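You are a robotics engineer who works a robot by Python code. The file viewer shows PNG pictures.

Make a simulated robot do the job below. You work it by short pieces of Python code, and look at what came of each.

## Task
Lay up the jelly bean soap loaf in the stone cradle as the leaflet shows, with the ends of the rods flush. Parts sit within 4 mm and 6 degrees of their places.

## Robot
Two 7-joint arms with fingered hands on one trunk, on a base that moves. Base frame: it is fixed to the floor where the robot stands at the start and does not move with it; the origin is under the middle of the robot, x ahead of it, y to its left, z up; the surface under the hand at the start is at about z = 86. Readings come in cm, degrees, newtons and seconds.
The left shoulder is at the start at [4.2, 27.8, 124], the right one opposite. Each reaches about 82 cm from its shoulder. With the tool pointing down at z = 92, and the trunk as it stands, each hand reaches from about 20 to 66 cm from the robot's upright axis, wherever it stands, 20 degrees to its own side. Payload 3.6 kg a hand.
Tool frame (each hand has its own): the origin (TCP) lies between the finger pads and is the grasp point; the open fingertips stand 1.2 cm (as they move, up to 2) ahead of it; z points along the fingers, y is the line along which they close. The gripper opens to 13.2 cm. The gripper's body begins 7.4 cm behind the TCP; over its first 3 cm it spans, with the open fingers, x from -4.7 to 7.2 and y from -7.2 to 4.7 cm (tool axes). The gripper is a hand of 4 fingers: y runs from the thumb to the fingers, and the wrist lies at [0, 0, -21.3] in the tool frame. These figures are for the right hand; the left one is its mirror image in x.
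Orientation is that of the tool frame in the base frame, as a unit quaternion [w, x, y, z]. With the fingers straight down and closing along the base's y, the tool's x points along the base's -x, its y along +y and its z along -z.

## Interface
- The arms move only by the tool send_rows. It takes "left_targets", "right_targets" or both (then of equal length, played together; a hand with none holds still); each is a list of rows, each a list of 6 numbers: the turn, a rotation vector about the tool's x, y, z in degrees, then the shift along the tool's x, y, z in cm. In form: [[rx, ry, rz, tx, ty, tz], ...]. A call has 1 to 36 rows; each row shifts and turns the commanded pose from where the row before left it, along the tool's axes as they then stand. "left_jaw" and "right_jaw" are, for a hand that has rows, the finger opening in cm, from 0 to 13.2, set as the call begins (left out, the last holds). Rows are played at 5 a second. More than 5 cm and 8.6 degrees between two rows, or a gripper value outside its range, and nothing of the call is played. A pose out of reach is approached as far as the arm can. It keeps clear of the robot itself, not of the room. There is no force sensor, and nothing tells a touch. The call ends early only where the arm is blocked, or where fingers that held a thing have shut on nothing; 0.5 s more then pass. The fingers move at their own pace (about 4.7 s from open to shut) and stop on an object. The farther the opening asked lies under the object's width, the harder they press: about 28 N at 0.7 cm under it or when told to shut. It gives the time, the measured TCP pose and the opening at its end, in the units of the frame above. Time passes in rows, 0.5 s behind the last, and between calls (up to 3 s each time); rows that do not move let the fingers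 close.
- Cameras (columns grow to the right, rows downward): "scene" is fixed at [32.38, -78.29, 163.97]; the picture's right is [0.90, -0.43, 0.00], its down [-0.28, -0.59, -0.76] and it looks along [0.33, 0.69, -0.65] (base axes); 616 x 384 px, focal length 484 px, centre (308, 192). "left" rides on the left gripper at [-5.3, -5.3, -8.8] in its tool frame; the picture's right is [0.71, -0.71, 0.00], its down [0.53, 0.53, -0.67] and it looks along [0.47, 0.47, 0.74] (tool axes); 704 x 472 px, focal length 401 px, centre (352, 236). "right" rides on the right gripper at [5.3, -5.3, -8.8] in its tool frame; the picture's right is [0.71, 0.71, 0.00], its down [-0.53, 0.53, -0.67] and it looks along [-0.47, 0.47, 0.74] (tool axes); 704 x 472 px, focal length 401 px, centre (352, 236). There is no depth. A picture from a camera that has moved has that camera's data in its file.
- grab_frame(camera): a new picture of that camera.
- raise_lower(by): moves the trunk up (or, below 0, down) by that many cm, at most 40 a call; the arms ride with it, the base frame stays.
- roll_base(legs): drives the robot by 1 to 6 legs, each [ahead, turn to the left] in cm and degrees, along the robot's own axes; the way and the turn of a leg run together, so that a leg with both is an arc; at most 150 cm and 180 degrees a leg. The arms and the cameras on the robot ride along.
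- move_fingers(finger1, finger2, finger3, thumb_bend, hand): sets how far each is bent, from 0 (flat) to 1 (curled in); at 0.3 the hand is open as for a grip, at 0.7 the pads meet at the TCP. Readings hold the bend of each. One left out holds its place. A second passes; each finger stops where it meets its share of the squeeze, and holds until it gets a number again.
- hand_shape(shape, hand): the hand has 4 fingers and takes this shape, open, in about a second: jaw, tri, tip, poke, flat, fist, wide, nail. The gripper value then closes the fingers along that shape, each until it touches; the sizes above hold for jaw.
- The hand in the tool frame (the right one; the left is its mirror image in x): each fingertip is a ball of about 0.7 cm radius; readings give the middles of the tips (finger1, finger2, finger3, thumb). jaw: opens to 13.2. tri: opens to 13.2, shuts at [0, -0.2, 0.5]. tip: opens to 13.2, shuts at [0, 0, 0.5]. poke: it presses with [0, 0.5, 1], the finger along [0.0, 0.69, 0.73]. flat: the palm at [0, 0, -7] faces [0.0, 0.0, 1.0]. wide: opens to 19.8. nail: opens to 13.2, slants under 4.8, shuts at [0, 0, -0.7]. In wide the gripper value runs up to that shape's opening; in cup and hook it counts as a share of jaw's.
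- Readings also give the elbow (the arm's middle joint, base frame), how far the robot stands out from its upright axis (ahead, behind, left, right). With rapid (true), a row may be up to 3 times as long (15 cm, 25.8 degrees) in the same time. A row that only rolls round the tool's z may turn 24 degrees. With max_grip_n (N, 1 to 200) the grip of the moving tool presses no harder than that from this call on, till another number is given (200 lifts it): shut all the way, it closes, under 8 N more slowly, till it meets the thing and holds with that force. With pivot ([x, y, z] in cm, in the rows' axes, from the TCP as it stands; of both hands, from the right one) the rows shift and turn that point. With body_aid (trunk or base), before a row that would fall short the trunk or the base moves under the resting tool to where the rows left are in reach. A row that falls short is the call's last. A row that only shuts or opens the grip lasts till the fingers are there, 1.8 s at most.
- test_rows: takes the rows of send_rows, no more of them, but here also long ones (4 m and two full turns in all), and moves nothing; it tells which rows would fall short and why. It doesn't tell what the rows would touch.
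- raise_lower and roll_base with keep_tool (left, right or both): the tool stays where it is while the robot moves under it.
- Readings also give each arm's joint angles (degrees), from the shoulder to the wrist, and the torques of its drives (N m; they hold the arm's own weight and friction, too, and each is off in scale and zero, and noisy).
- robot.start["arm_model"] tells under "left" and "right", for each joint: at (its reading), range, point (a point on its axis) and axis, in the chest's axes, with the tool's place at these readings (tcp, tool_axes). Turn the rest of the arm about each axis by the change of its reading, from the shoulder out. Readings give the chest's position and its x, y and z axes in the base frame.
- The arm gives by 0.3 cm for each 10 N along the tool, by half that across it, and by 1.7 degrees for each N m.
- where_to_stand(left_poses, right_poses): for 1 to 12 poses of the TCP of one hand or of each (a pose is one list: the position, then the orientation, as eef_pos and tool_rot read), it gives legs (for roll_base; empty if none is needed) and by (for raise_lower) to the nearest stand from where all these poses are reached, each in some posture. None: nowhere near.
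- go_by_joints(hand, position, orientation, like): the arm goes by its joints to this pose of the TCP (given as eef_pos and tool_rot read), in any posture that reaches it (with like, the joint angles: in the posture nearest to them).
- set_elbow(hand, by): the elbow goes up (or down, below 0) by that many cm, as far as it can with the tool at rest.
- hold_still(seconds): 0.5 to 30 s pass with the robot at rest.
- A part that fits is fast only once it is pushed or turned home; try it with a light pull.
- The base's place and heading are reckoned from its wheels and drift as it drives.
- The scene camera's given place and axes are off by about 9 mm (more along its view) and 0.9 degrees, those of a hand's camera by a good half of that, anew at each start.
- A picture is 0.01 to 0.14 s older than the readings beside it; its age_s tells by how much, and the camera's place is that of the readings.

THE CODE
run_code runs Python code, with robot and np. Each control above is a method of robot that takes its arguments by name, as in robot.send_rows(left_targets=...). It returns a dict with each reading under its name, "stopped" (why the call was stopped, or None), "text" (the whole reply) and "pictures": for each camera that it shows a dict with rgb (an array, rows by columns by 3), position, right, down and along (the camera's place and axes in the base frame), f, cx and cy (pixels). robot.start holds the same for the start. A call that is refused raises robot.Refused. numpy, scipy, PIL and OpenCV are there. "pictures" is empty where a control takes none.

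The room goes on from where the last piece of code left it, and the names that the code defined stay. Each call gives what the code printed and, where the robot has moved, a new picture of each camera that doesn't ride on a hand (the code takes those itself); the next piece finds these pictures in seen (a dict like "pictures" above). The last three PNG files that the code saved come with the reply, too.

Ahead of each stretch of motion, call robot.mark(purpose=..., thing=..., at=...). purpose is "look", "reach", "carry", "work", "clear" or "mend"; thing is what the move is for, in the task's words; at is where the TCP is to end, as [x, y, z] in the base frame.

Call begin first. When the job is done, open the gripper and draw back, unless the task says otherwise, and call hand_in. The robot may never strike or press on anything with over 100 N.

Request:
begin()

```text
The code runs in /workdir/runs/start0.
clock: 0.0
left_eef_pos: [47.13, 30.05, 113.08]
left_tool_rot: [-0.001, 0.0, 1.0, 0.0]
left_grip_width: 13.19
left_shape: jaw
left_bend: [0.3, 0.3, 0.3, 0.3]
left_fingertips: [[-7.24, 0.07, 0.55], [-0.04, 7.32, 0.5], [7.3, -0.06, 0.46], [-0.04, -7.33, 0.47]]
left_joint angles: [79.6, 66.1, -57.1, 97.0, -82.3, 102.5, -40.8]
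left_joint torques: [12.61, 5.15, 5.46, -1.36, -0.01, -0.14, -0.01]
left_elbow: [26.43, 49.15, 128.01]
right_eef_pos: [44.29, -19.27, 111.93]
right_tool_rot: [-0.001, 0.0, 1.0, 0.0]
right_grip_width: 13.2
right_shape: jaw
right_bend: [0.3, 0.3, 0.3, 0.3]
right_fingertips: [[7.17, -0.05, 0.42], [-0.02, 7.16, 0.47], [-7.2, -0.04, 0.57], [0.0, -7.31, 0.52]]
right_joint angles: [86.0, 55.5, -63.0, 103.4, -80.5, 98.6, 157.0]
right_joint torques: [16.7, 4.57, 6.93, -0.67, 0.05, 0.13, -0.11]
right_elbow: [30.53, -44.35, 128.69]
trunk travel left (down, up): [-50.0, 17.6]
robot x, y, heading: [-0.13, -0.04, -0.1]
stands out: [55.2, 25.0, 56.3, 50.8]
chest position: [0.26, 0.02, 122.35]
chest axes: [[0.9999, -0.0001, -0.011], [0.0001, 1.0, 0.0], [0.011, 0.0, 0.9999]]
at 0 s; pictures: scene
```

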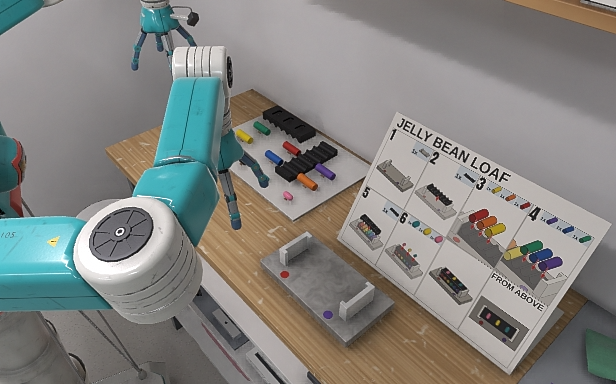

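```python
from PIL import Image
import cv2
print(robot.start.keys())
print(robot.start['arm_model'])
P={}
for c in ['scene','left','right']:
    r=robot.grab_frame(camera=c)
    p=r['pictures'][c]; P[c]=p
    print(c,{k:v for k,v in p.items() if k!='rgb'})
    im=Image.fromarray(p['rgb'])
    im.resize((im.width*2,im.height*2),Image.LANCZOS).save(c+'0.png')
```

```text
dict_keys(['stopped', 'text', 'clock', 'left_eef_pos', 'left_tool_rot', 'left_grip_width', 'left_shape', 'left_bend', 'left_fingertips', 'left_joint angles', 'left_joint torques', 'left_elbow', 'right_eef_pos', 'right_tool_rot', 'right_grip_width', 'right_shape', 'right_bend', 'right_fingertips', 'right_joint angles', 'right_joint torques', 'right_elbow', 'trunk travel left (down, up)', 'robot x, y, heading', 'stands out', 'chest position', 'chest axes', 'pictures', 'arm_model'])
{'left': {'at': [79.64, 66.12, -57.12, 97.03, -82.28, 102.51, -40.79], 'range': [[-66.0, 170.0], [-23.0, 147.0], [-147.0, 147.0], [2.0, 144.0], [-164.0, 164.0], [-115.0, 115.0], [-172.0, 172.0]], 'point': [[1.88, 21.46, 0.15], [3.86, 27.77, 1.73], [9.91, 34.84, 2.76], [26.12, 49.43, 5.88], [34.1, 44.58, 8.34], [46.55, 30.11, 12.72], [46.61, 30.11, 7.22]], 'axis': [[0.0003, -0.9553, -0.2955], [0.1789, -0.2907, 0.9399], [-0.6461, -0.7552, -0.1106], [0.2526, -0.0748, -0.9647], [-0.6357, 0.7388, -0.2237], [0.7567, 0.6537, 0.0081], [-0.0109, 0.0002, 0.9999]], 'slides': [False, False, False, False, False, False, False], 'tcp': [46.79, 30.11, -8.56], 'tool_axes': [[-0.9999, -0.0005, -0.0109], [-0.0005, 1.0, -0.0002], [0.0109, -0.0002, -0.9999]]}, 'right': {'at': [86.04, 55.5, -63.03, 103.35, -80.52, 98.61, 156.95], 'range': [[-66.0, 170.0], [-23.0, 147.0], [-147.0, 147.0], [2.0, 144.0], [-164.0, 164.0], [-115.0, 115.0], [-172.0, 172.0]],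 'point': [[1.88, -21.46, 0.15], [3.89, -27.71, 1.94], [11.21, -33.4, 3.18], [30.0, -44.38, 6.62], [36.17, -37.19, 8.54], [43.73, -19.38, 11.56], [43.79, -19.38, 6.06]], 'axis': [[-0.0003, -0.9553, 0.2955], [-0.0682, -0.2948, -0.9531], [0.7827, -0.6082, 0.1322], [-0.2199, -0.0716, 0.9729], [0.3858, 0.9096, 0.1541], [-0.92, 0.3919, -0.0098], [0.0108, 0.0003, -0.9999]], 'slides': [False, False, False, False, False, False, False], 'tcp': [43.96, -19.37, -9.73], 'tool_axes': [[-0.9999, 0.0004, -0.0108], [0.0004, 1.0, 0.0003], [0.0108, 0.0003, -0.9999]]}}
scene {'position': array([ 32.38, -78.29, 163.97]), 'right': array([ 0.9033, -0.4291,  0.    ]), 'down': array([-0.2797, -0.5887, -0.7585]), 'along': array([ 0.3255,  0.6851, -0.6517]), 'f': 484.4, 'cx': 308.0, 'cy': 192.0, 'age_s': 0.11}
left {'position': array([ 52.48,  24.65, 121.71]), 'right': array([-7.072e-01, -7.070e-01,  5.000e-04]), 'down': array([-0.5256,  0.5262,  0.6685]), 'along': array([-0.4729,  0.4726, -0.7437]), 'f': 400.6, 'cx': 352.0, 'cy': 236.0, 'age_s': 0.087}
right {'position': array([ 38.95, -24.83, 120.51]), 'right': array([-0.7072,  0.707 ,  0.0013]), 'down': array([0.5273, 0.5262, 0.6672]), 'along': array([ 0.471 ,  0.4726, -0.7449]), 'f': 400.6, 'cx': 352.0, 'cy': 236.0, 'age_s': 0.089}
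at 0 s; pictures: scene0.png, left0.png, right0.png
```

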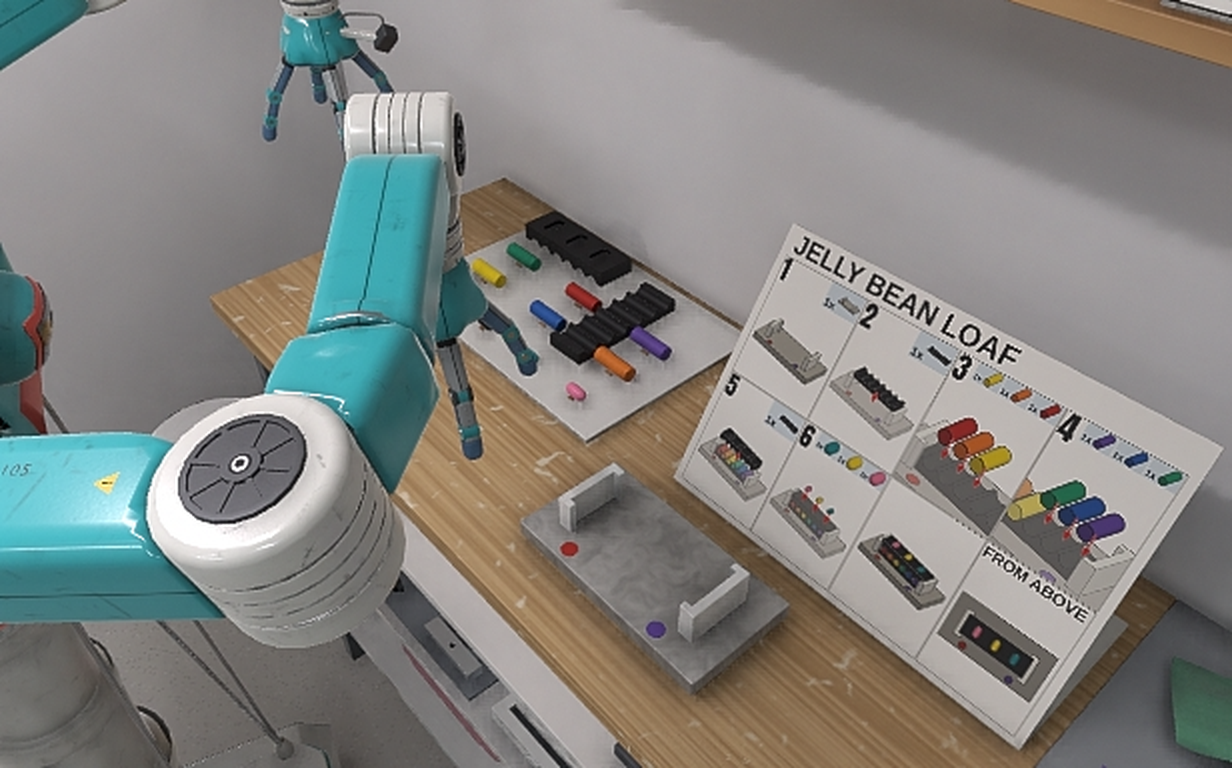

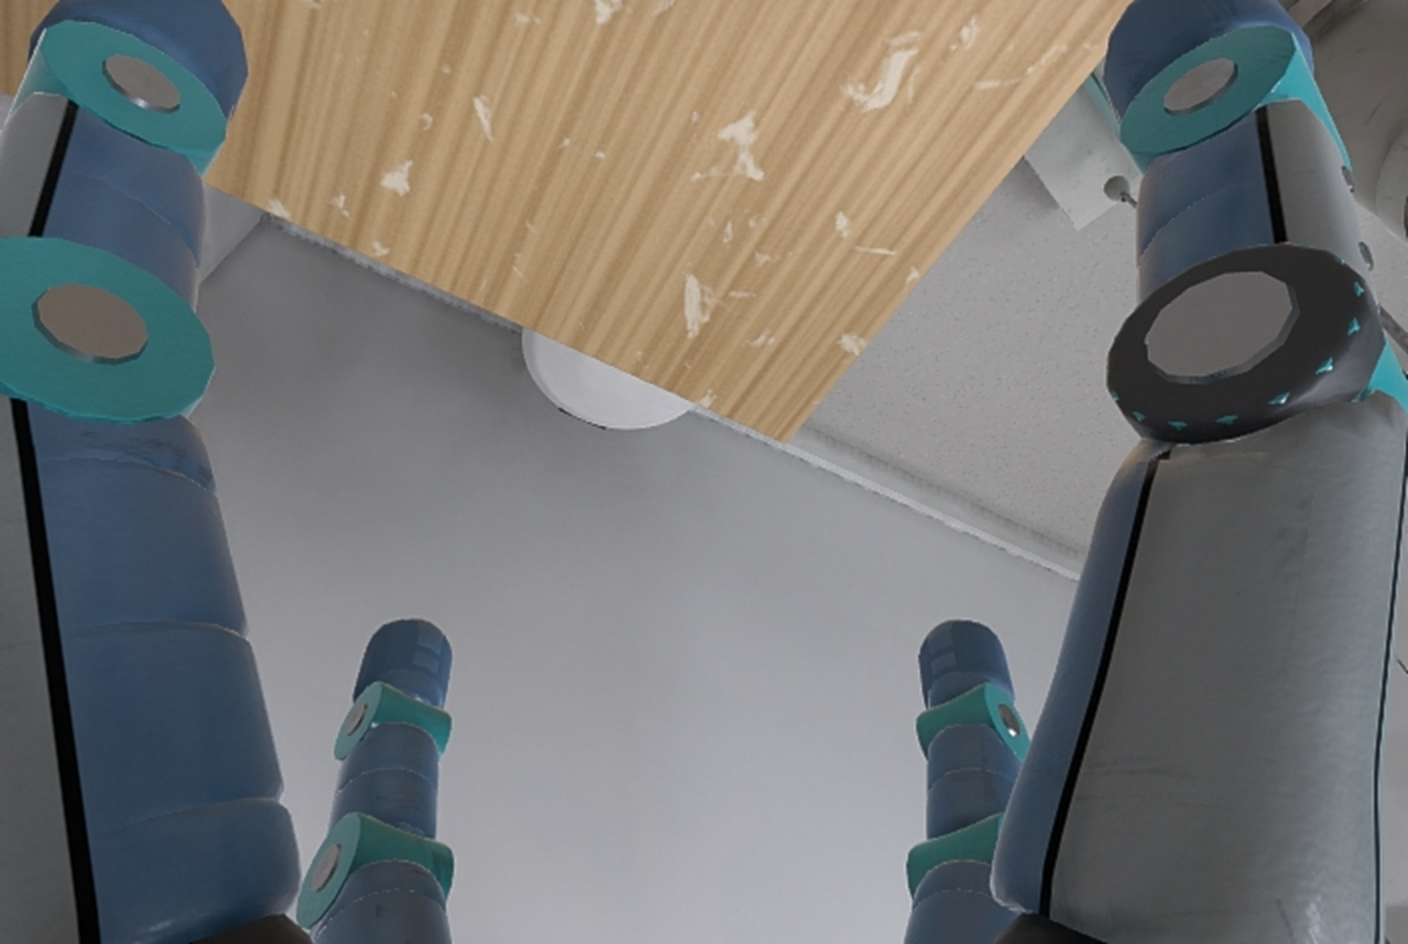

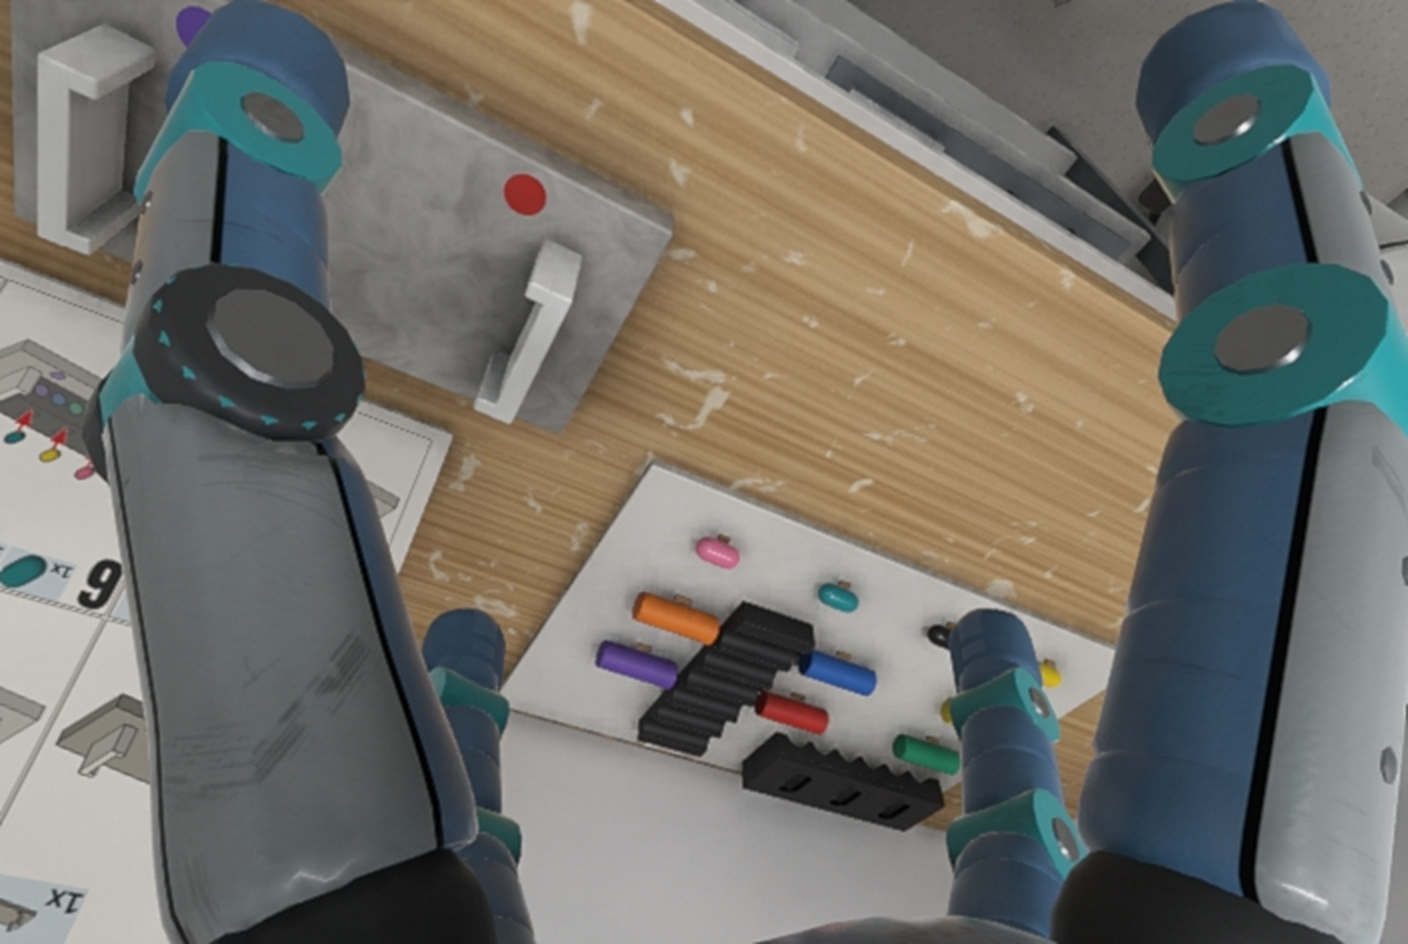

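```python
def grab(c,n=4):
    fr=[robot.grab_frame(camera=c)['pictures'][c] for i in range(n)]
    p=dict(fr[-1]); p['rgb']=np.mean([f['rgb'].astype(float) for f in fr],0).round().astype(np.uint8)
    return p
def crop(p,box,s,name,rot=0):
    im=Image.fromarray(p['rgb']).crop(box)
    im=im.resize((int(im.width*s),int(im.height*s)),Image.BICUBIC)
    if rot: im=im.rotate(rot,expand=True)
    im.save(name)
S0=grab('scene',8); R0=grab('right',8)
print(np.abs(S0['rgb'].astype(int)-P['scene']['rgb']).mean())
crop(S0,(330,100,616,384),5,'a.png')
crop(S0,(215,85,385,230),8,'b.png')
crop(R0,(240,220,580,430),4,'c.png')
```

```text
0.6095863771645021
at 0 s; pictures: a.png, b.png, c.png
```

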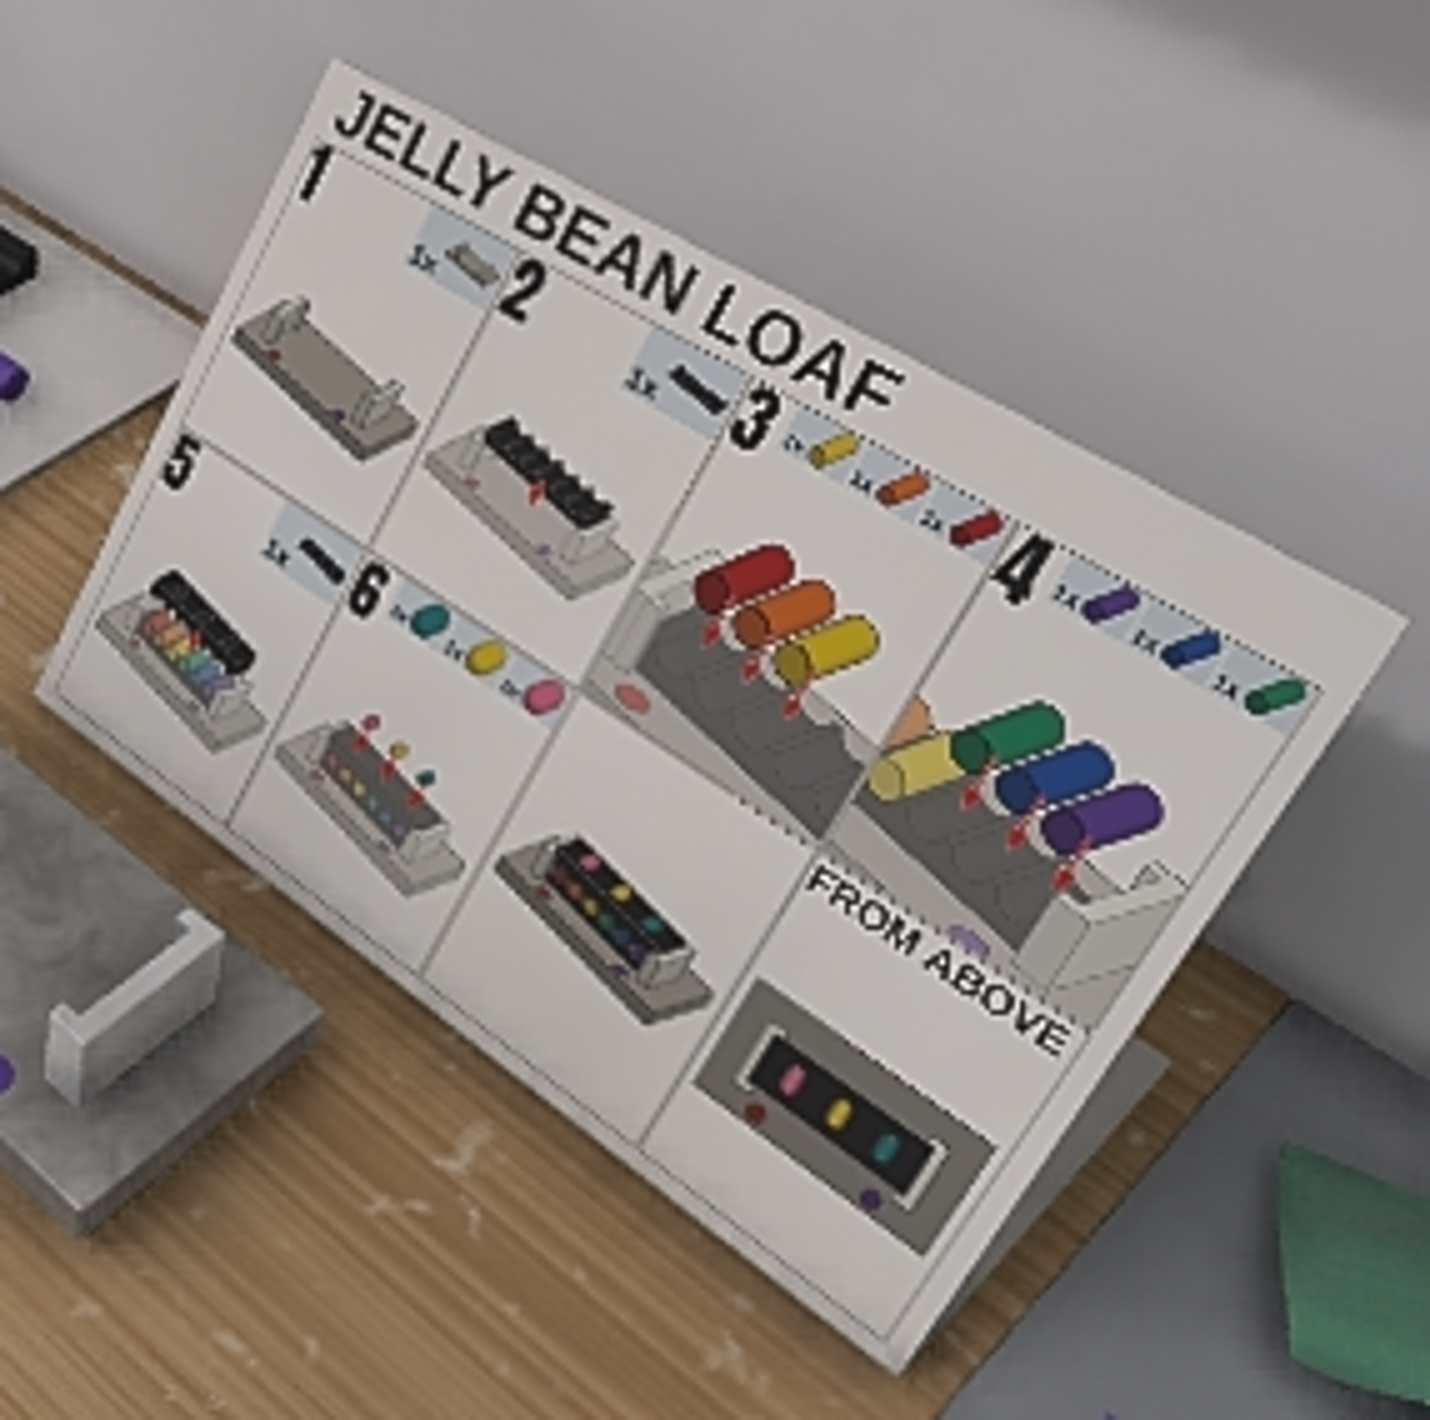

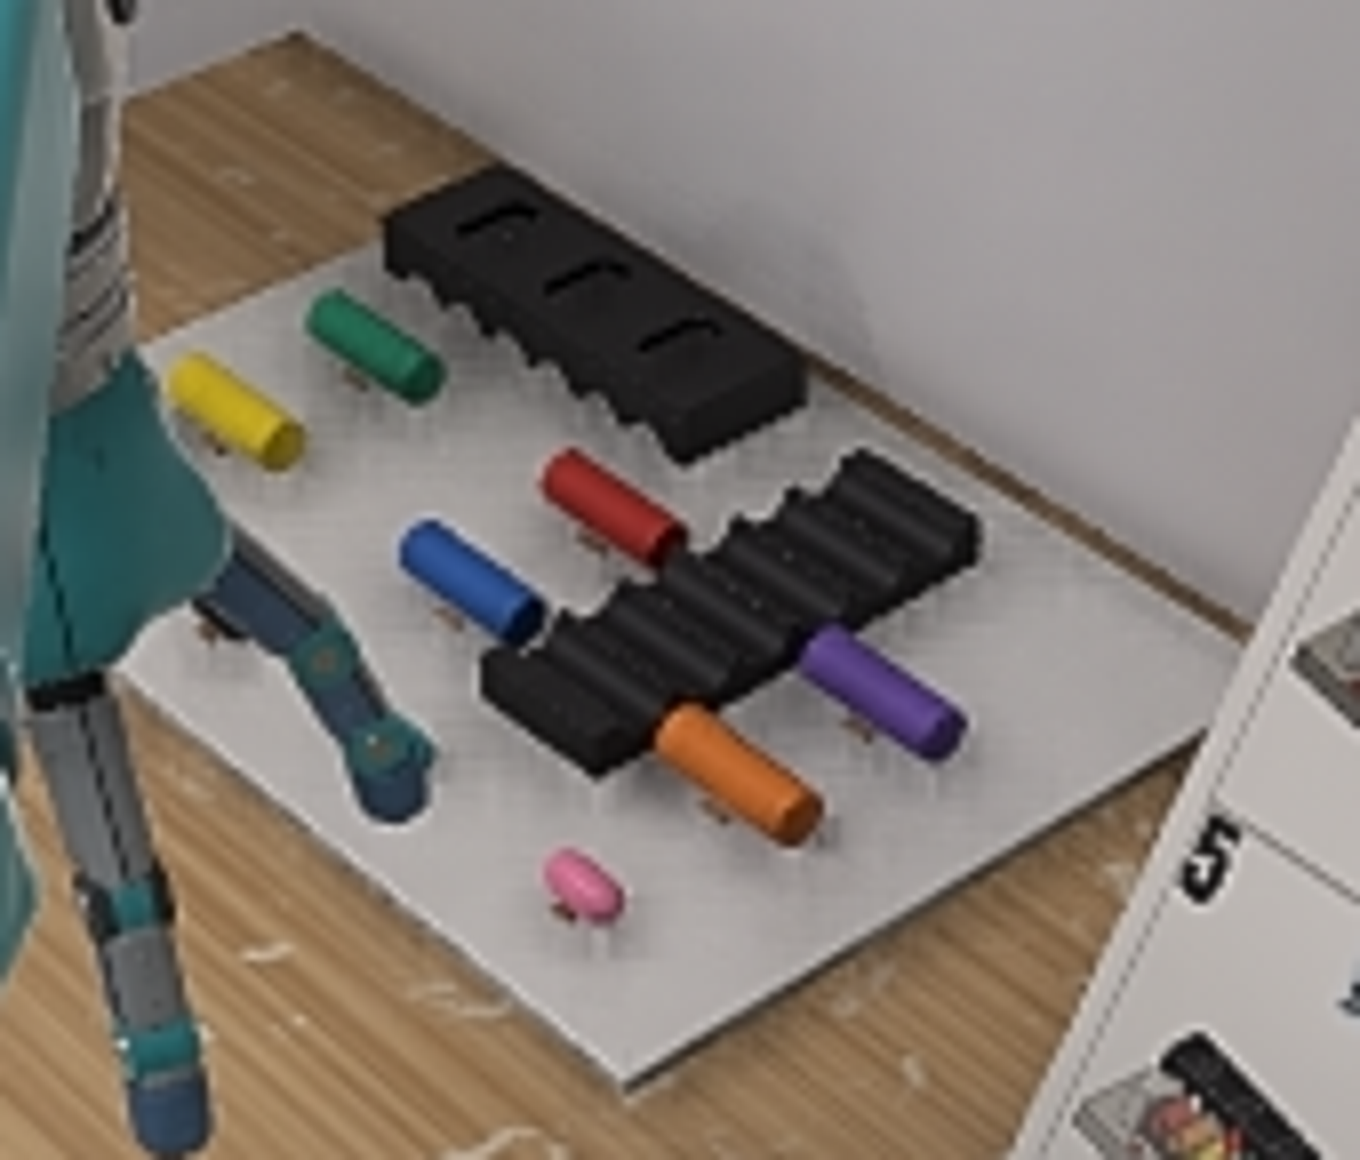

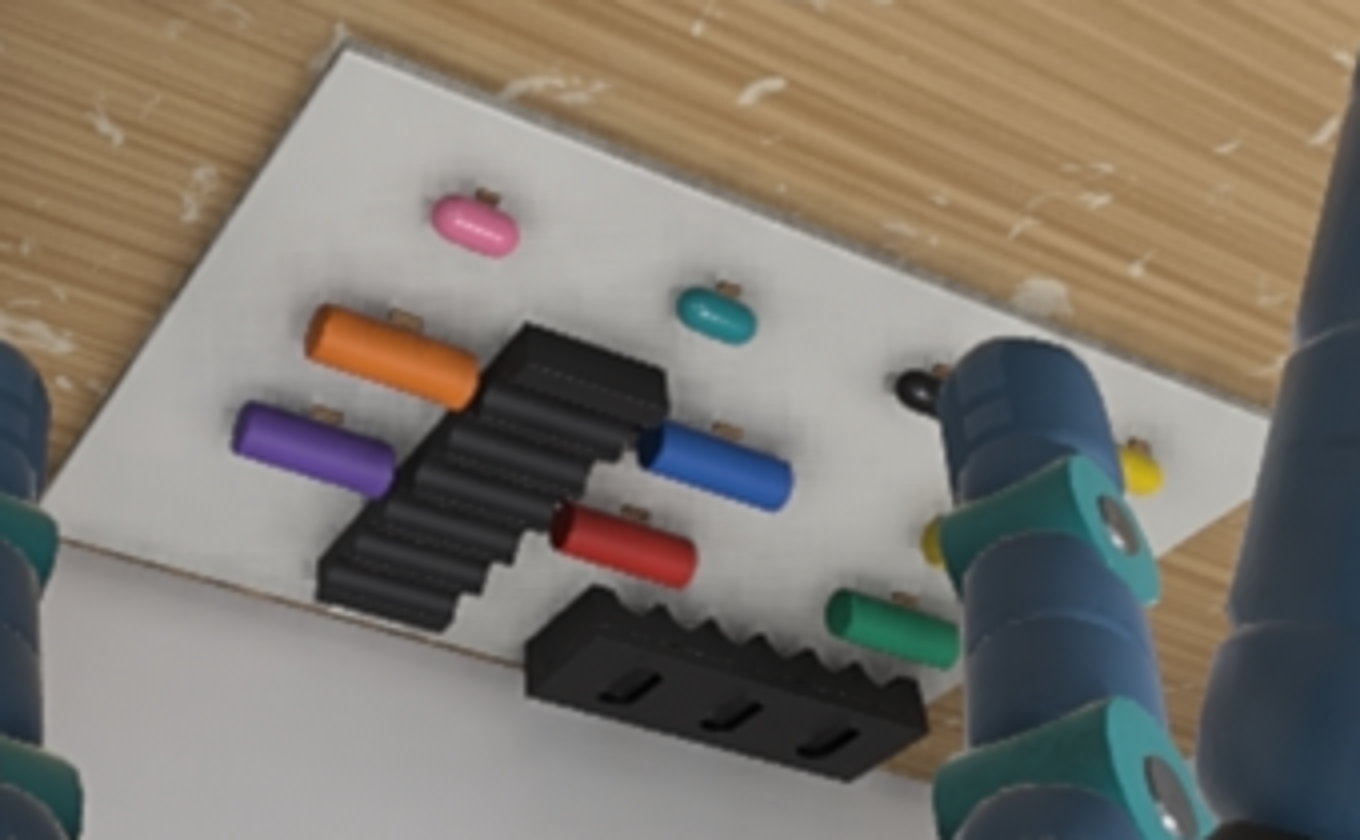

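```python
from scipy.spatial.transform import Rotation as Rot
from scipy.optimize import least_squares
np.set_printoptions(precision=2,suppress=True,linewidth=150)
def ray(p,u,v):
    d=np.array(p['along'])+np.array(p['right'])*(u-p['cx'])/p['f']+np.array(p['down'])*(v-p['cy'])/p['f']
    return np.array(p['position'],float),d/np.linalg.norm(d)
def onz(p,u,v,z):
    o,d=ray(p,u,v); return o+d*(z-o[2])/d[2]
def proj(p,X):
    d=np.asarray(X,float)-p['position']; z=d@p['along']
    return np.stack([p['cx']+p['f']*(d@p['right'])/z,p['cy']+p['f']*(d@p['down'])/z],-1)
def tri(obs):
    A=np.zeros((3,3));b=np.zeros(3);L=[]
    for p,u,v in obs:
        o,d=ray(p,u,v);M=np.eye(3)-np.outer(d,d);A+=M;b+=M@o;L.append((M,o))
    X=np.linalg.solve(A,b)
    return X,[round(float(np.linalg.norm(M@(X-o))),2) for M,o in L]
sb=lambda x,y:(S0,215+x/8,85+y/8)
rc=lambda x,y:(R0,240+x/4,220+y/4)
pairs={'pink':(sb(584,886),rc(476,226)),'orange':(sb(738,775),rc(393,357)),'purple':(sb(884,692),rc(314,450)),
'blue':(sb(472,582),rc(716,465)),'red':(sb(613,508),rc(624,546)),'green':(sb(375,346),rc(893,629)),
'traycorner':(sb(625,1083),rc(347,50)),'top_c1':(sb(680,418),rc(526,694)),
'reddot':((S0,569/2,549/2),(R0,525/2,194/2)),'cradle c':((S0,522/2,521/2),(R0,672/2,233/2))}
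for k,v in pairs.items(): print(k,*tri(v))
crop(S0,(250,220,410,360),8,'a.png')
crop(R0,(0,0,350,230),4,'b.png')
```

```text
pink [65.61  3.24 86.24] [0.77, 0.77]
orange [72.19  5.97 86.29] [0.72, 0.72]
purple [78.32  7.83 86.2 ] [0.72, 0.72]
blue [69.55 21.16 84.57] [0.64, 0.64]
red [75.36 22.32 85.12] [0.65, 0.65]
green [72.78 38.48 83.25] [0.44, 0.44]
traycorner [63.22 -4.77 86.03] [0.76, 0.76]
top_c1 [74.53 14.87 94.07] [0.33, 0.33]
reddot [ 54.21 -20.34  88.76] [0.71, 0.71]
cradle c [ 51.23 -14.97  88.84] [0.77, 0.77]
at 0 s; pictures: a.png, b.png
```

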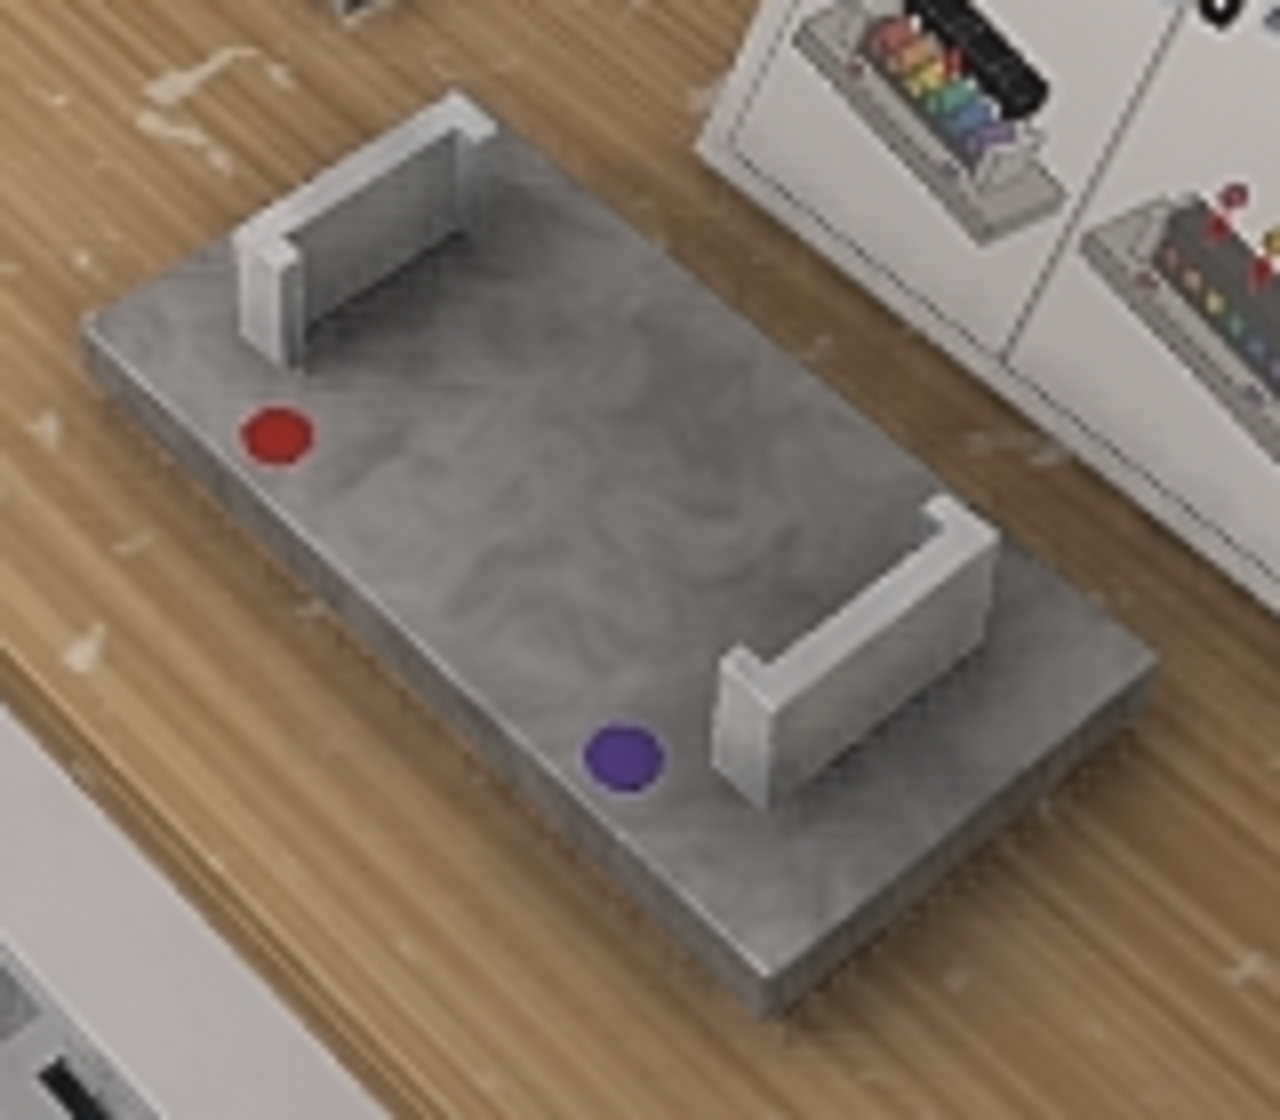

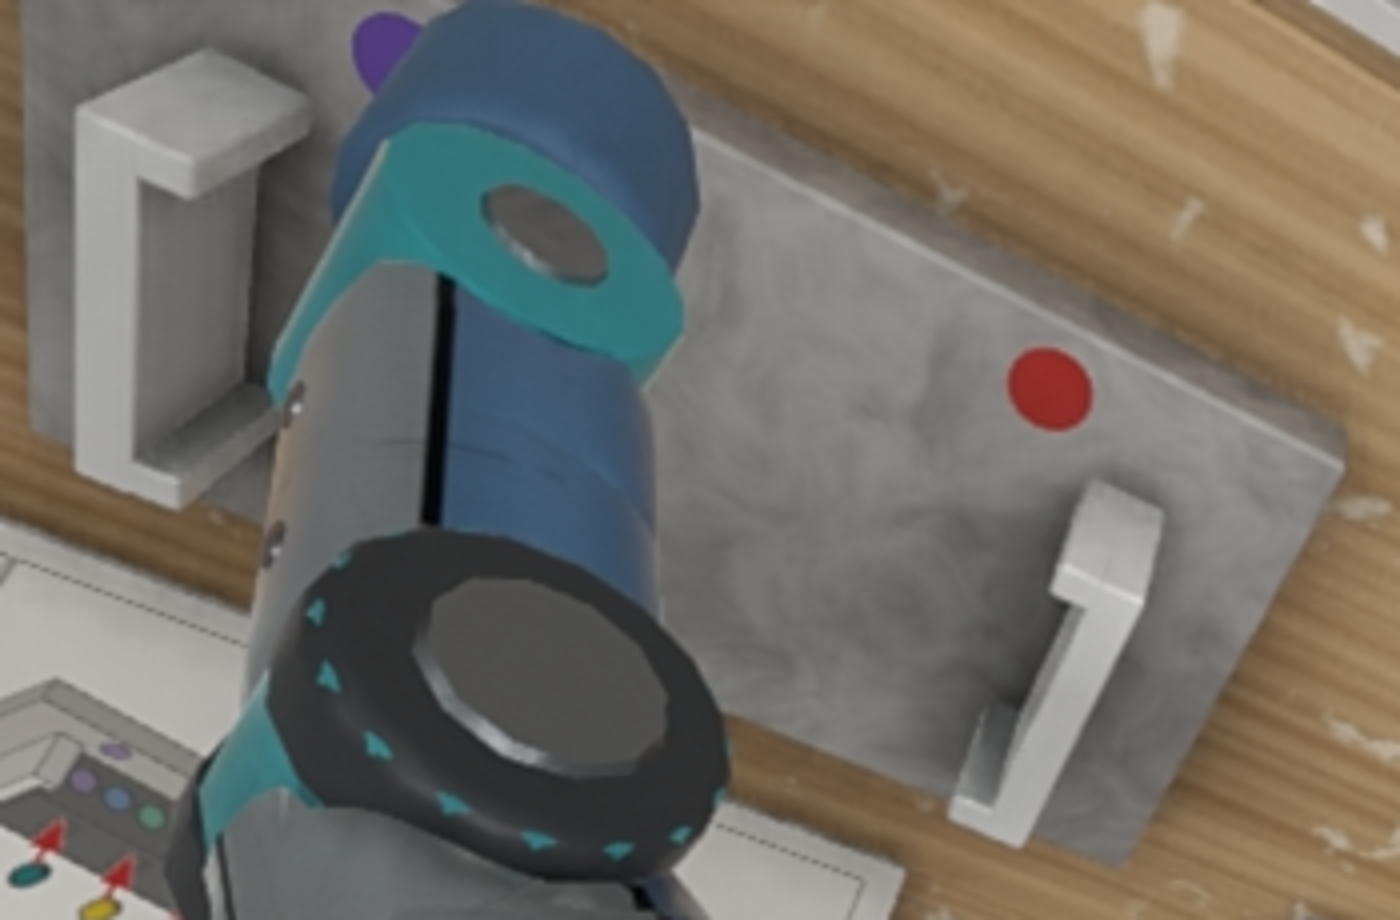

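```python
def ortho(p,z,xr,yr,s,name=None,grid=5,gamma=1):
    # up = +x, left = +y
    H=int((xr[1]-xr[0])*s);W=int((yr[1]-yr[0])*s)
    xs=xr[1]-(np.arange(H)+.5)/s; ys=yr[1]-(np.arange(W)+.5)/s
    X=np.stack([*np.meshgrid(xs,ys,indexing='ij'),np.full((H,W),z)],-1)
    uv=(proj(p,X)-0.5).astype(np.float32)
    dep=(X-p['position'])@p['along']; uv[dep<1]=-10
    im=cv2.remap(p['rgb'],uv[...,0].copy(),uv[...,1].copy(),cv2.INTER_CUBIC)
    if gamma!=1: im=(255*(im/255.)**gamma).astype(np.uint8)
    if grid:
        ov=im.copy()
        for x in np.arange(np.ceil(xr[0]/grid)*grid,xr[1],grid):
            r=int(round((xr[1]-x)*s-.5));cv2.line(ov,(0,r),(W,r),(0,255,255),1);
        for y in np.arange(np.ceil(yr[0]/grid)*grid,yr[1],grid):
            c=int(round((yr[1]-y)*s-.5));cv2.line(ov,(c,0),(c,H),(0,255,255),1);
        im=cv2.addWeighted(im,.65,ov,.35,0)
        for x in np.arange(np.ceil(xr[0]/grid)*grid,xr[1],grid):
            cv2.putText(im,'%g'%x,(2,int((xr[1]-x)*s)-2),0,.45,(255,0,0),1)
        for y in np.arange(np.ceil(yr[0]/grid)*grid,yr[1],grid):
            cv2.putText(im,'%g'%y,(int((yr[1]-y)*s)+2,12),0,.45,(255,0,0),1)
    if name: Image.fromarray(im).save(name)
    return im
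ortho(S0,87,(25,100),(-65,50),12,'a.png');ortho(R0,87,(25,100),(-65,50),12,'b.png');
L0=grab('left',4);ortho(L0,86,(25,100),(-65,60),10,'c.png');
```

```text
at 0 s; pictures: a.png, b.png, c.png
```

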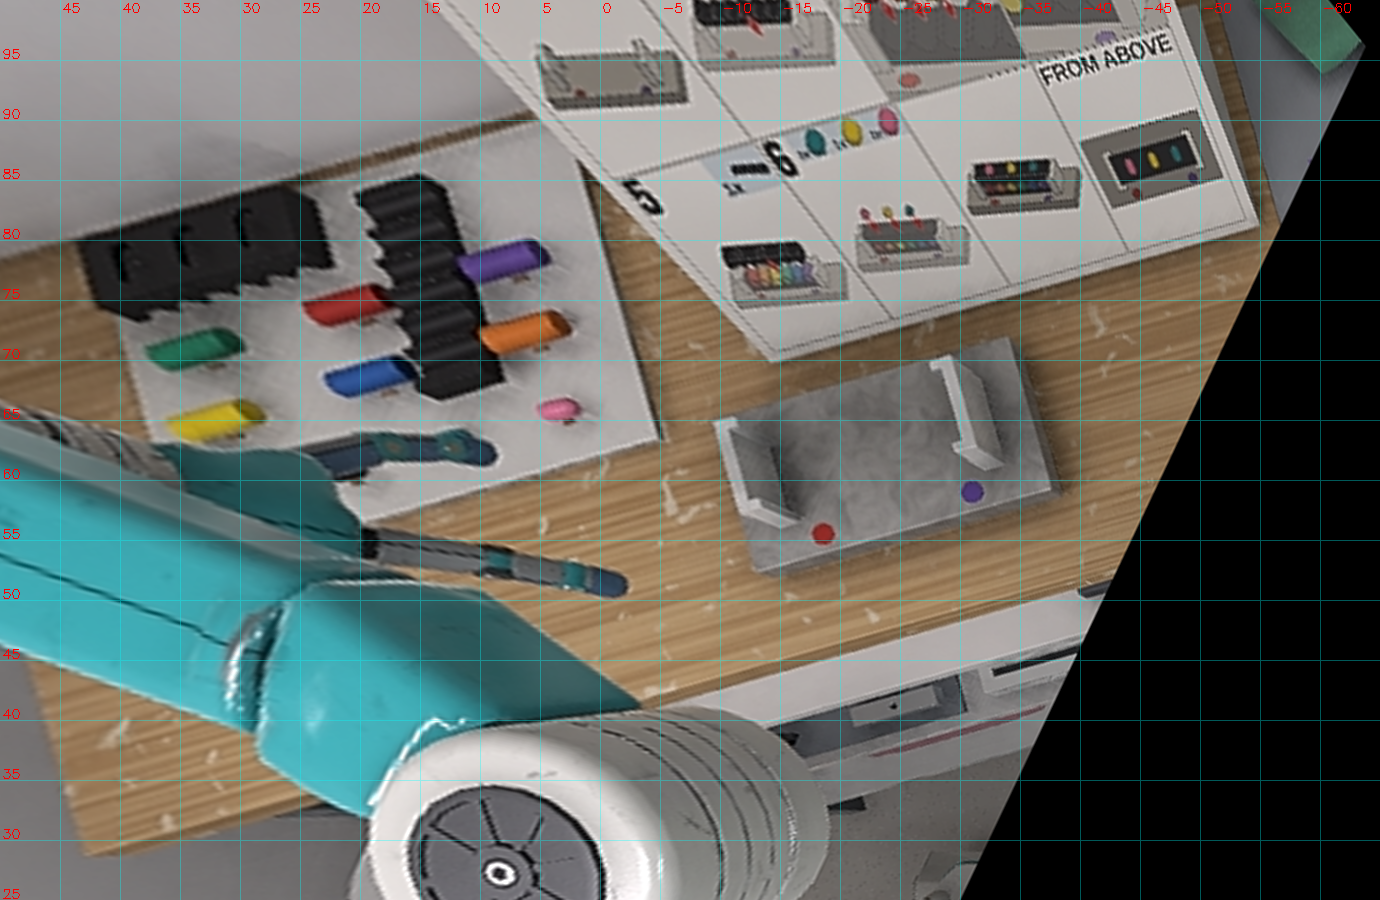

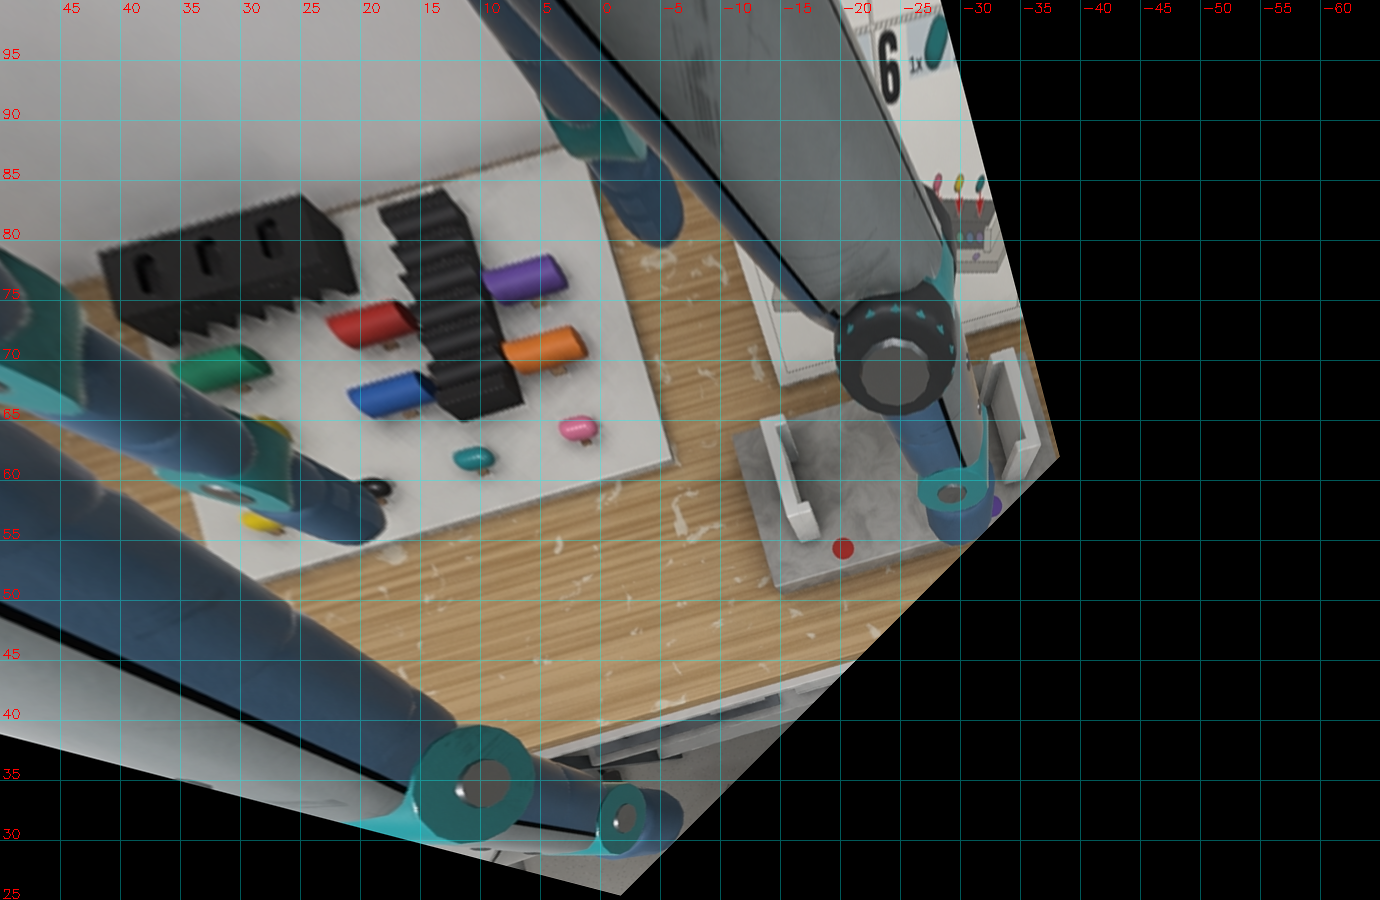

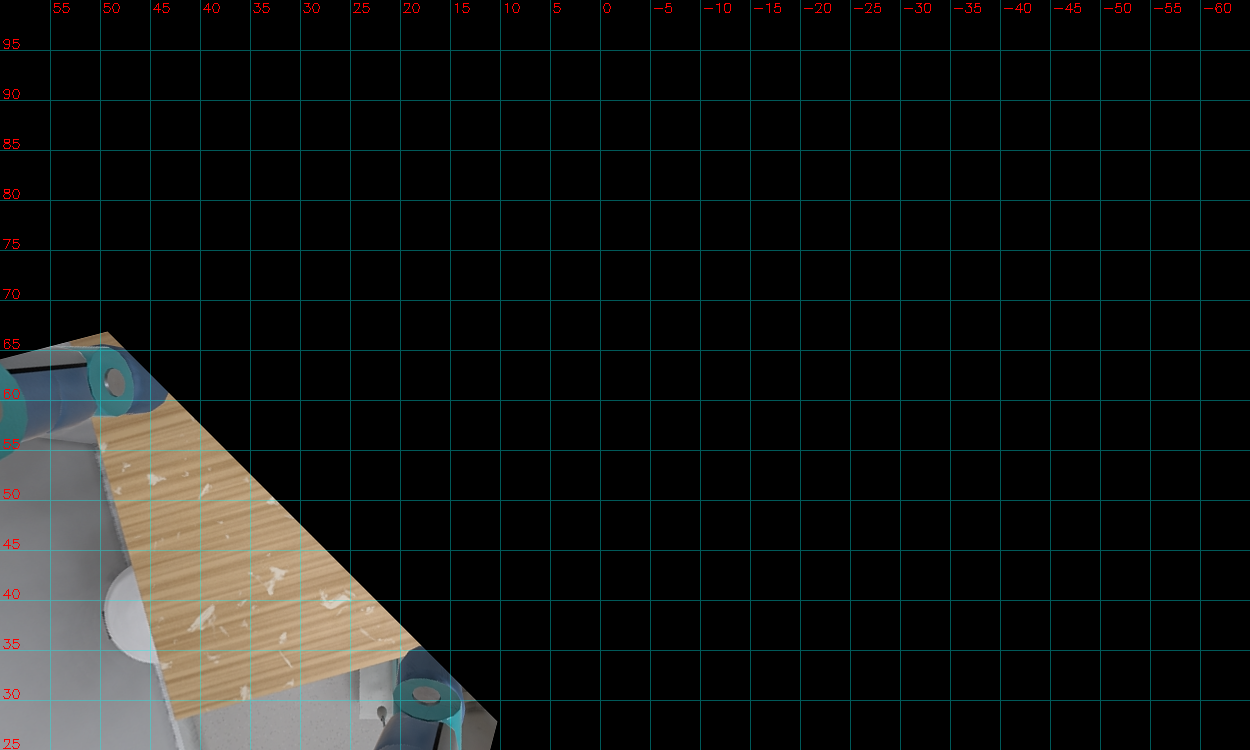

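```python
def Rdown(psi): return Rot.from_euler('z',psi,degrees=True)*Rot.from_matrix(np.diag([-1.,1,-1]))
def q_of(R): x,y,z,w=R.as_quat(); return [w,x,y,z]
def R_of(q): return Rot.from_quat([q[1],q[2],q[3],q[0]])
def pose(p,R): return [float(v) for v in list(p)+q_of(R)]
items={'base':([74,12,88],60),'top':([74,27,89],60),'purple':([76.5,6,88],15),'green':([69,31,88],15),'ybean':([56.5,28,87.5],15),'pink':([64,2,87.5],15),
'crR':([59.5,-18,90],105),'crP':([63,-31,90],105)}
for k,(p,psi) in items.items():
    for h in ['right','left']:
        r=robot.where_to_stand(**{h+'_poses':[pose(p,Rdown(psi))]})
        print(k,h,r['text'] if r else r)
for h in ['right','left']:
    r=robot.where_to_stand(**{h+'_poses':[pose(p,Rdown(psi)) for p,psi in items.values()]}); print(h,r)
crop(S0,(0,230,330,384),4,'a.png')
```

```text
base right legs: [[0.0, -90.0], [-15.0, 0.0], [0.0, 150.0]]
by: -10.0
base left legs: [[0.0, -45.0], [10.61, 0.0], [0.0, 15.0]]
by: -10.0
top right legs: [[7.5, 0.0], [0.0, 90.0]]
by: 0.0
top left legs: [[7.5, 0.0], [0.0, -60.0]]
by: 0.0
purple right legs: [[0.0, -45.0], [10.61, 0.0], [0.0, 105.0]]
by: -10.0
purple left legs: [[7.5, 0.0], [0.0, -60.0]]
by: 0.0
green right legs: [[0.0, -90.0], [-22.5, 0.0], [0.0, 150.0]]
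by: -10.0
green left legs: [[0.0, -45.0], [10.61, 0.0], [0.0, 15.0]]
by: -10.0
ybean right legs: [[0.0, 71.6], [23.72, 0.0], [0.0, -56.6]]
by: -10.0
ybean left legs: [[7.5, 0.0]]
by: 0.0
pink right legs: [[7.5, 0.0], [0.0, 30.0]]
by: 0.0
pink left legs: [[0.0, -45.0], [10.61, 0.0], [0.0, 30.0]]
by: -10.0
crR right legs: [[7.5, 0.0]]
by: -10.0
crR left legs: [[0.0, -56.3], [27.04, 0.0], [0.0, 56.3]]
by: 0.0
crP right legs: [[7.5, 0.0], [0.0, 15.0]]
by: 0.0
crP left legs: [[0.0, -63.4], [33.54, 0.0], [0.0, 48.4]]
by: 0.0
right {'stopped': None, 'text': 'legs: [[7.5, 0.0], [0.0, 90.0]]\nby: 0.0', 'legs': [[7.5, 0.0], [0.0, 90.0]], 'by': 0.0, 'pictures': {}}
left {'stopped': None, 'text': 'legs: [[0.0, -45.0], [10.61, 0.0], [0.0, -15.0]]\nby: 0.0', 'legs': [[0.0, -45.0], [10.61, 0.0], [0.0, -15.0]], 'by': 0.0, 'pictures': {}}
at 0 s; pictures: scene, a.png
```

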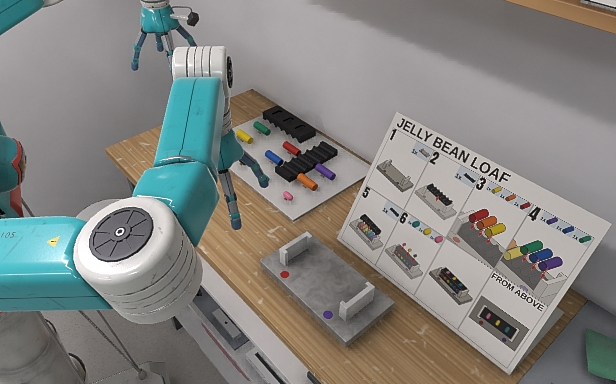

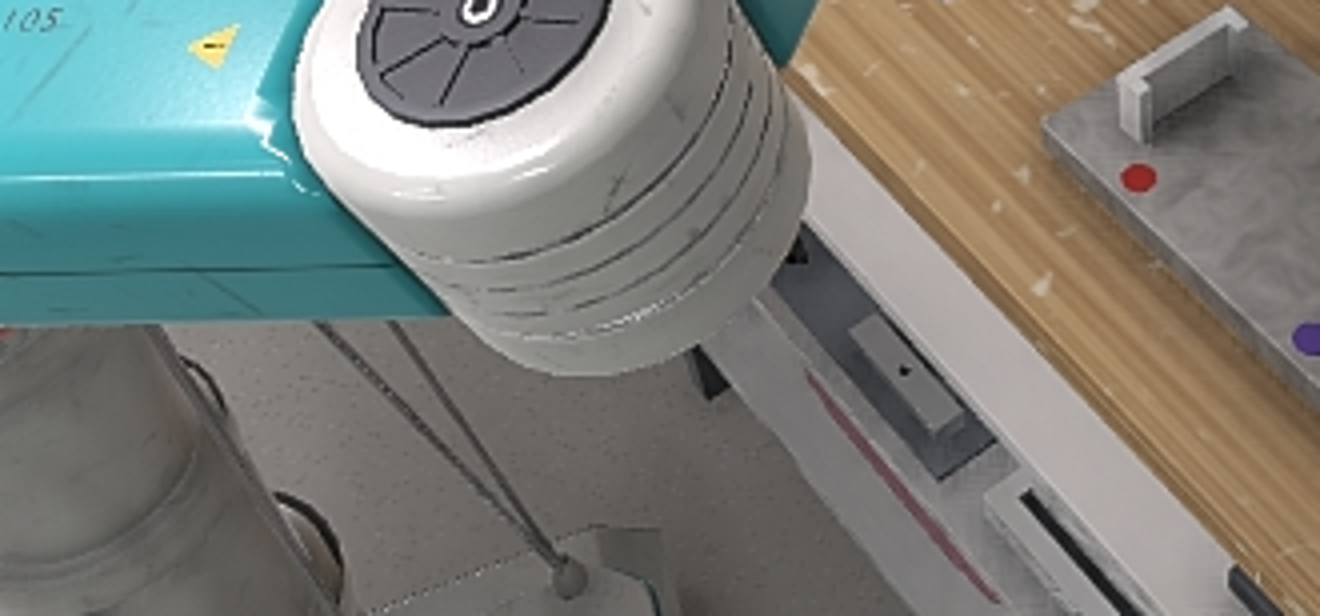

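```python
TH=15.0
U=np.array([np.cos(np.radians(TH)),np.sin(np.radians(TH)),0]);V=np.array([-U[1],U[0],0]);Z=np.array([0,0,1.])
ab=lambda X:np.array([np.asarray(X)@U,np.asarray(X)@V,np.asarray(X)[...,2]]).T
W=lambda a,b,z:a*U+b*V+z*Z
print('ball',tri([(S0,570/4,230+578/4),(L0,1115/2,188/2)]))
for z in (15,25,35): print('basecorner',z,onz(S0,166,362.5,z),onz(L0,1075/2,228/2,z),onz(L0,1025/2,160/2,z))
print('left wall',ab(onz(L0,500,260,0)),ab(onz(L0,410,216,0)))
for z in (125,130,135,140,145): print('shelf',ab(onz(S0,510,0,z)),ab(onz(S0,616,32,z)),ab(onz(S0,575,0,z)))
print('table front',ab(onz(S0,211/2,298/2,86)),ab(onz(S0,640/2,768/2,86)),ab(onz(R0,700/2,0,86)),ab(onz(R0,1170/2,275/2,86)),ab(onz(L0,787/2,443/2,86)))
print('table back',ab(onz(S0,505/2,178/2,86)),ab(onz(S0,1175/2,598/2,86)),ab(onz(R0,505/2,713/2,86)),ab(onz(R0,945/2,833/2,86)))
print('leaflet bottom',ab(onz(S0,337,239,86)),ab(onz(S0,510,374,86)))
for z in (100,105,110,115): print('leaflet top',ab(onz(S0,397,112,z)),ab(onz(S0,612,224,z)))
print('cab foot',ab(onz(S0,712/4,230+398/4,0)))
print('cab latch',ab(tri([(S0,940/4,230+478/4),(R0,835/2,58/2)])[0]))
```

```text
ball (array([11.48, 11.9 , 41.2 ]), [12.37, 12.37])
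basecorner 15 [26.26 19.6  15.  ] [-19.67  22.96  15.  ] [-6.15 22.99 15.  ]
basecorner 25 [26.67 13.03 25.  ] [-12.91  23.12  25.  ] [-0.66 23.15 25.  ]
basecorner 35 [27.08  6.46 35.  ] [-6.14 23.27 35.  ] [ 4.84 23.31 35.  ]
left wall [-60.01  85.11   0.  ] [-12.06  84.53   0.  ]
shelf [119.44 -28.07 125.  ] [119.37 -52.02 125.  ] [130.78 -37.73 125.  ]
shelf [105.53 -35.25 130.  ] [105.47 -56.12 130.  ] [115.42 -43.66 130.  ]
shelf [ 91.62 -42.42 135.  ] [ 91.57 -60.23 135.  ] [100.05 -49.6  135.  ]
shelf [ 77.71 -49.6  140.  ] [ 77.66 -64.33 140.  ] [ 84.68 -55.54 140.  ]
shelf [ 63.79 -56.78 145.  ] [ 63.76 -68.43 145.  ] [ 69.32 -61.48 145.  ]
table front [39.15 35.09 86.  ] [ 39.1  -54.14  86.  ] [ 37.25 -30.69  86.  ] [36.05 -5.69 86.  ] [37.97 33.66 86.  ]
table back [89.61 36.4  86.  ] [ 90.75 -75.07  86.  ] [ 87.96 -19.4   86.  ] [86.99 25.22 86.  ]
leaflet bottom [ 64.37 -31.27  86.  ] [ 65.16 -73.95  86.  ]
leaflet top [ 96.25 -18.34 100.  ] [ 96.85 -71.43 100.  ]
leaflet top [ 89.58 -23.47 105.  ] [ 90.14 -72.42 105.  ]
leaflet top [ 82.92 -28.61 110.  ] [ 83.43 -73.4  110.  ]
leaflet top [ 76.26 -33.74 115.  ] [ 76.72 -74.38 115.  ]
cab foot [42.68 31.48  0.  ]
cab latch [ 43.44 -13.45  40.87]
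at 0 s; pictures: none, as the robot has not moved
```

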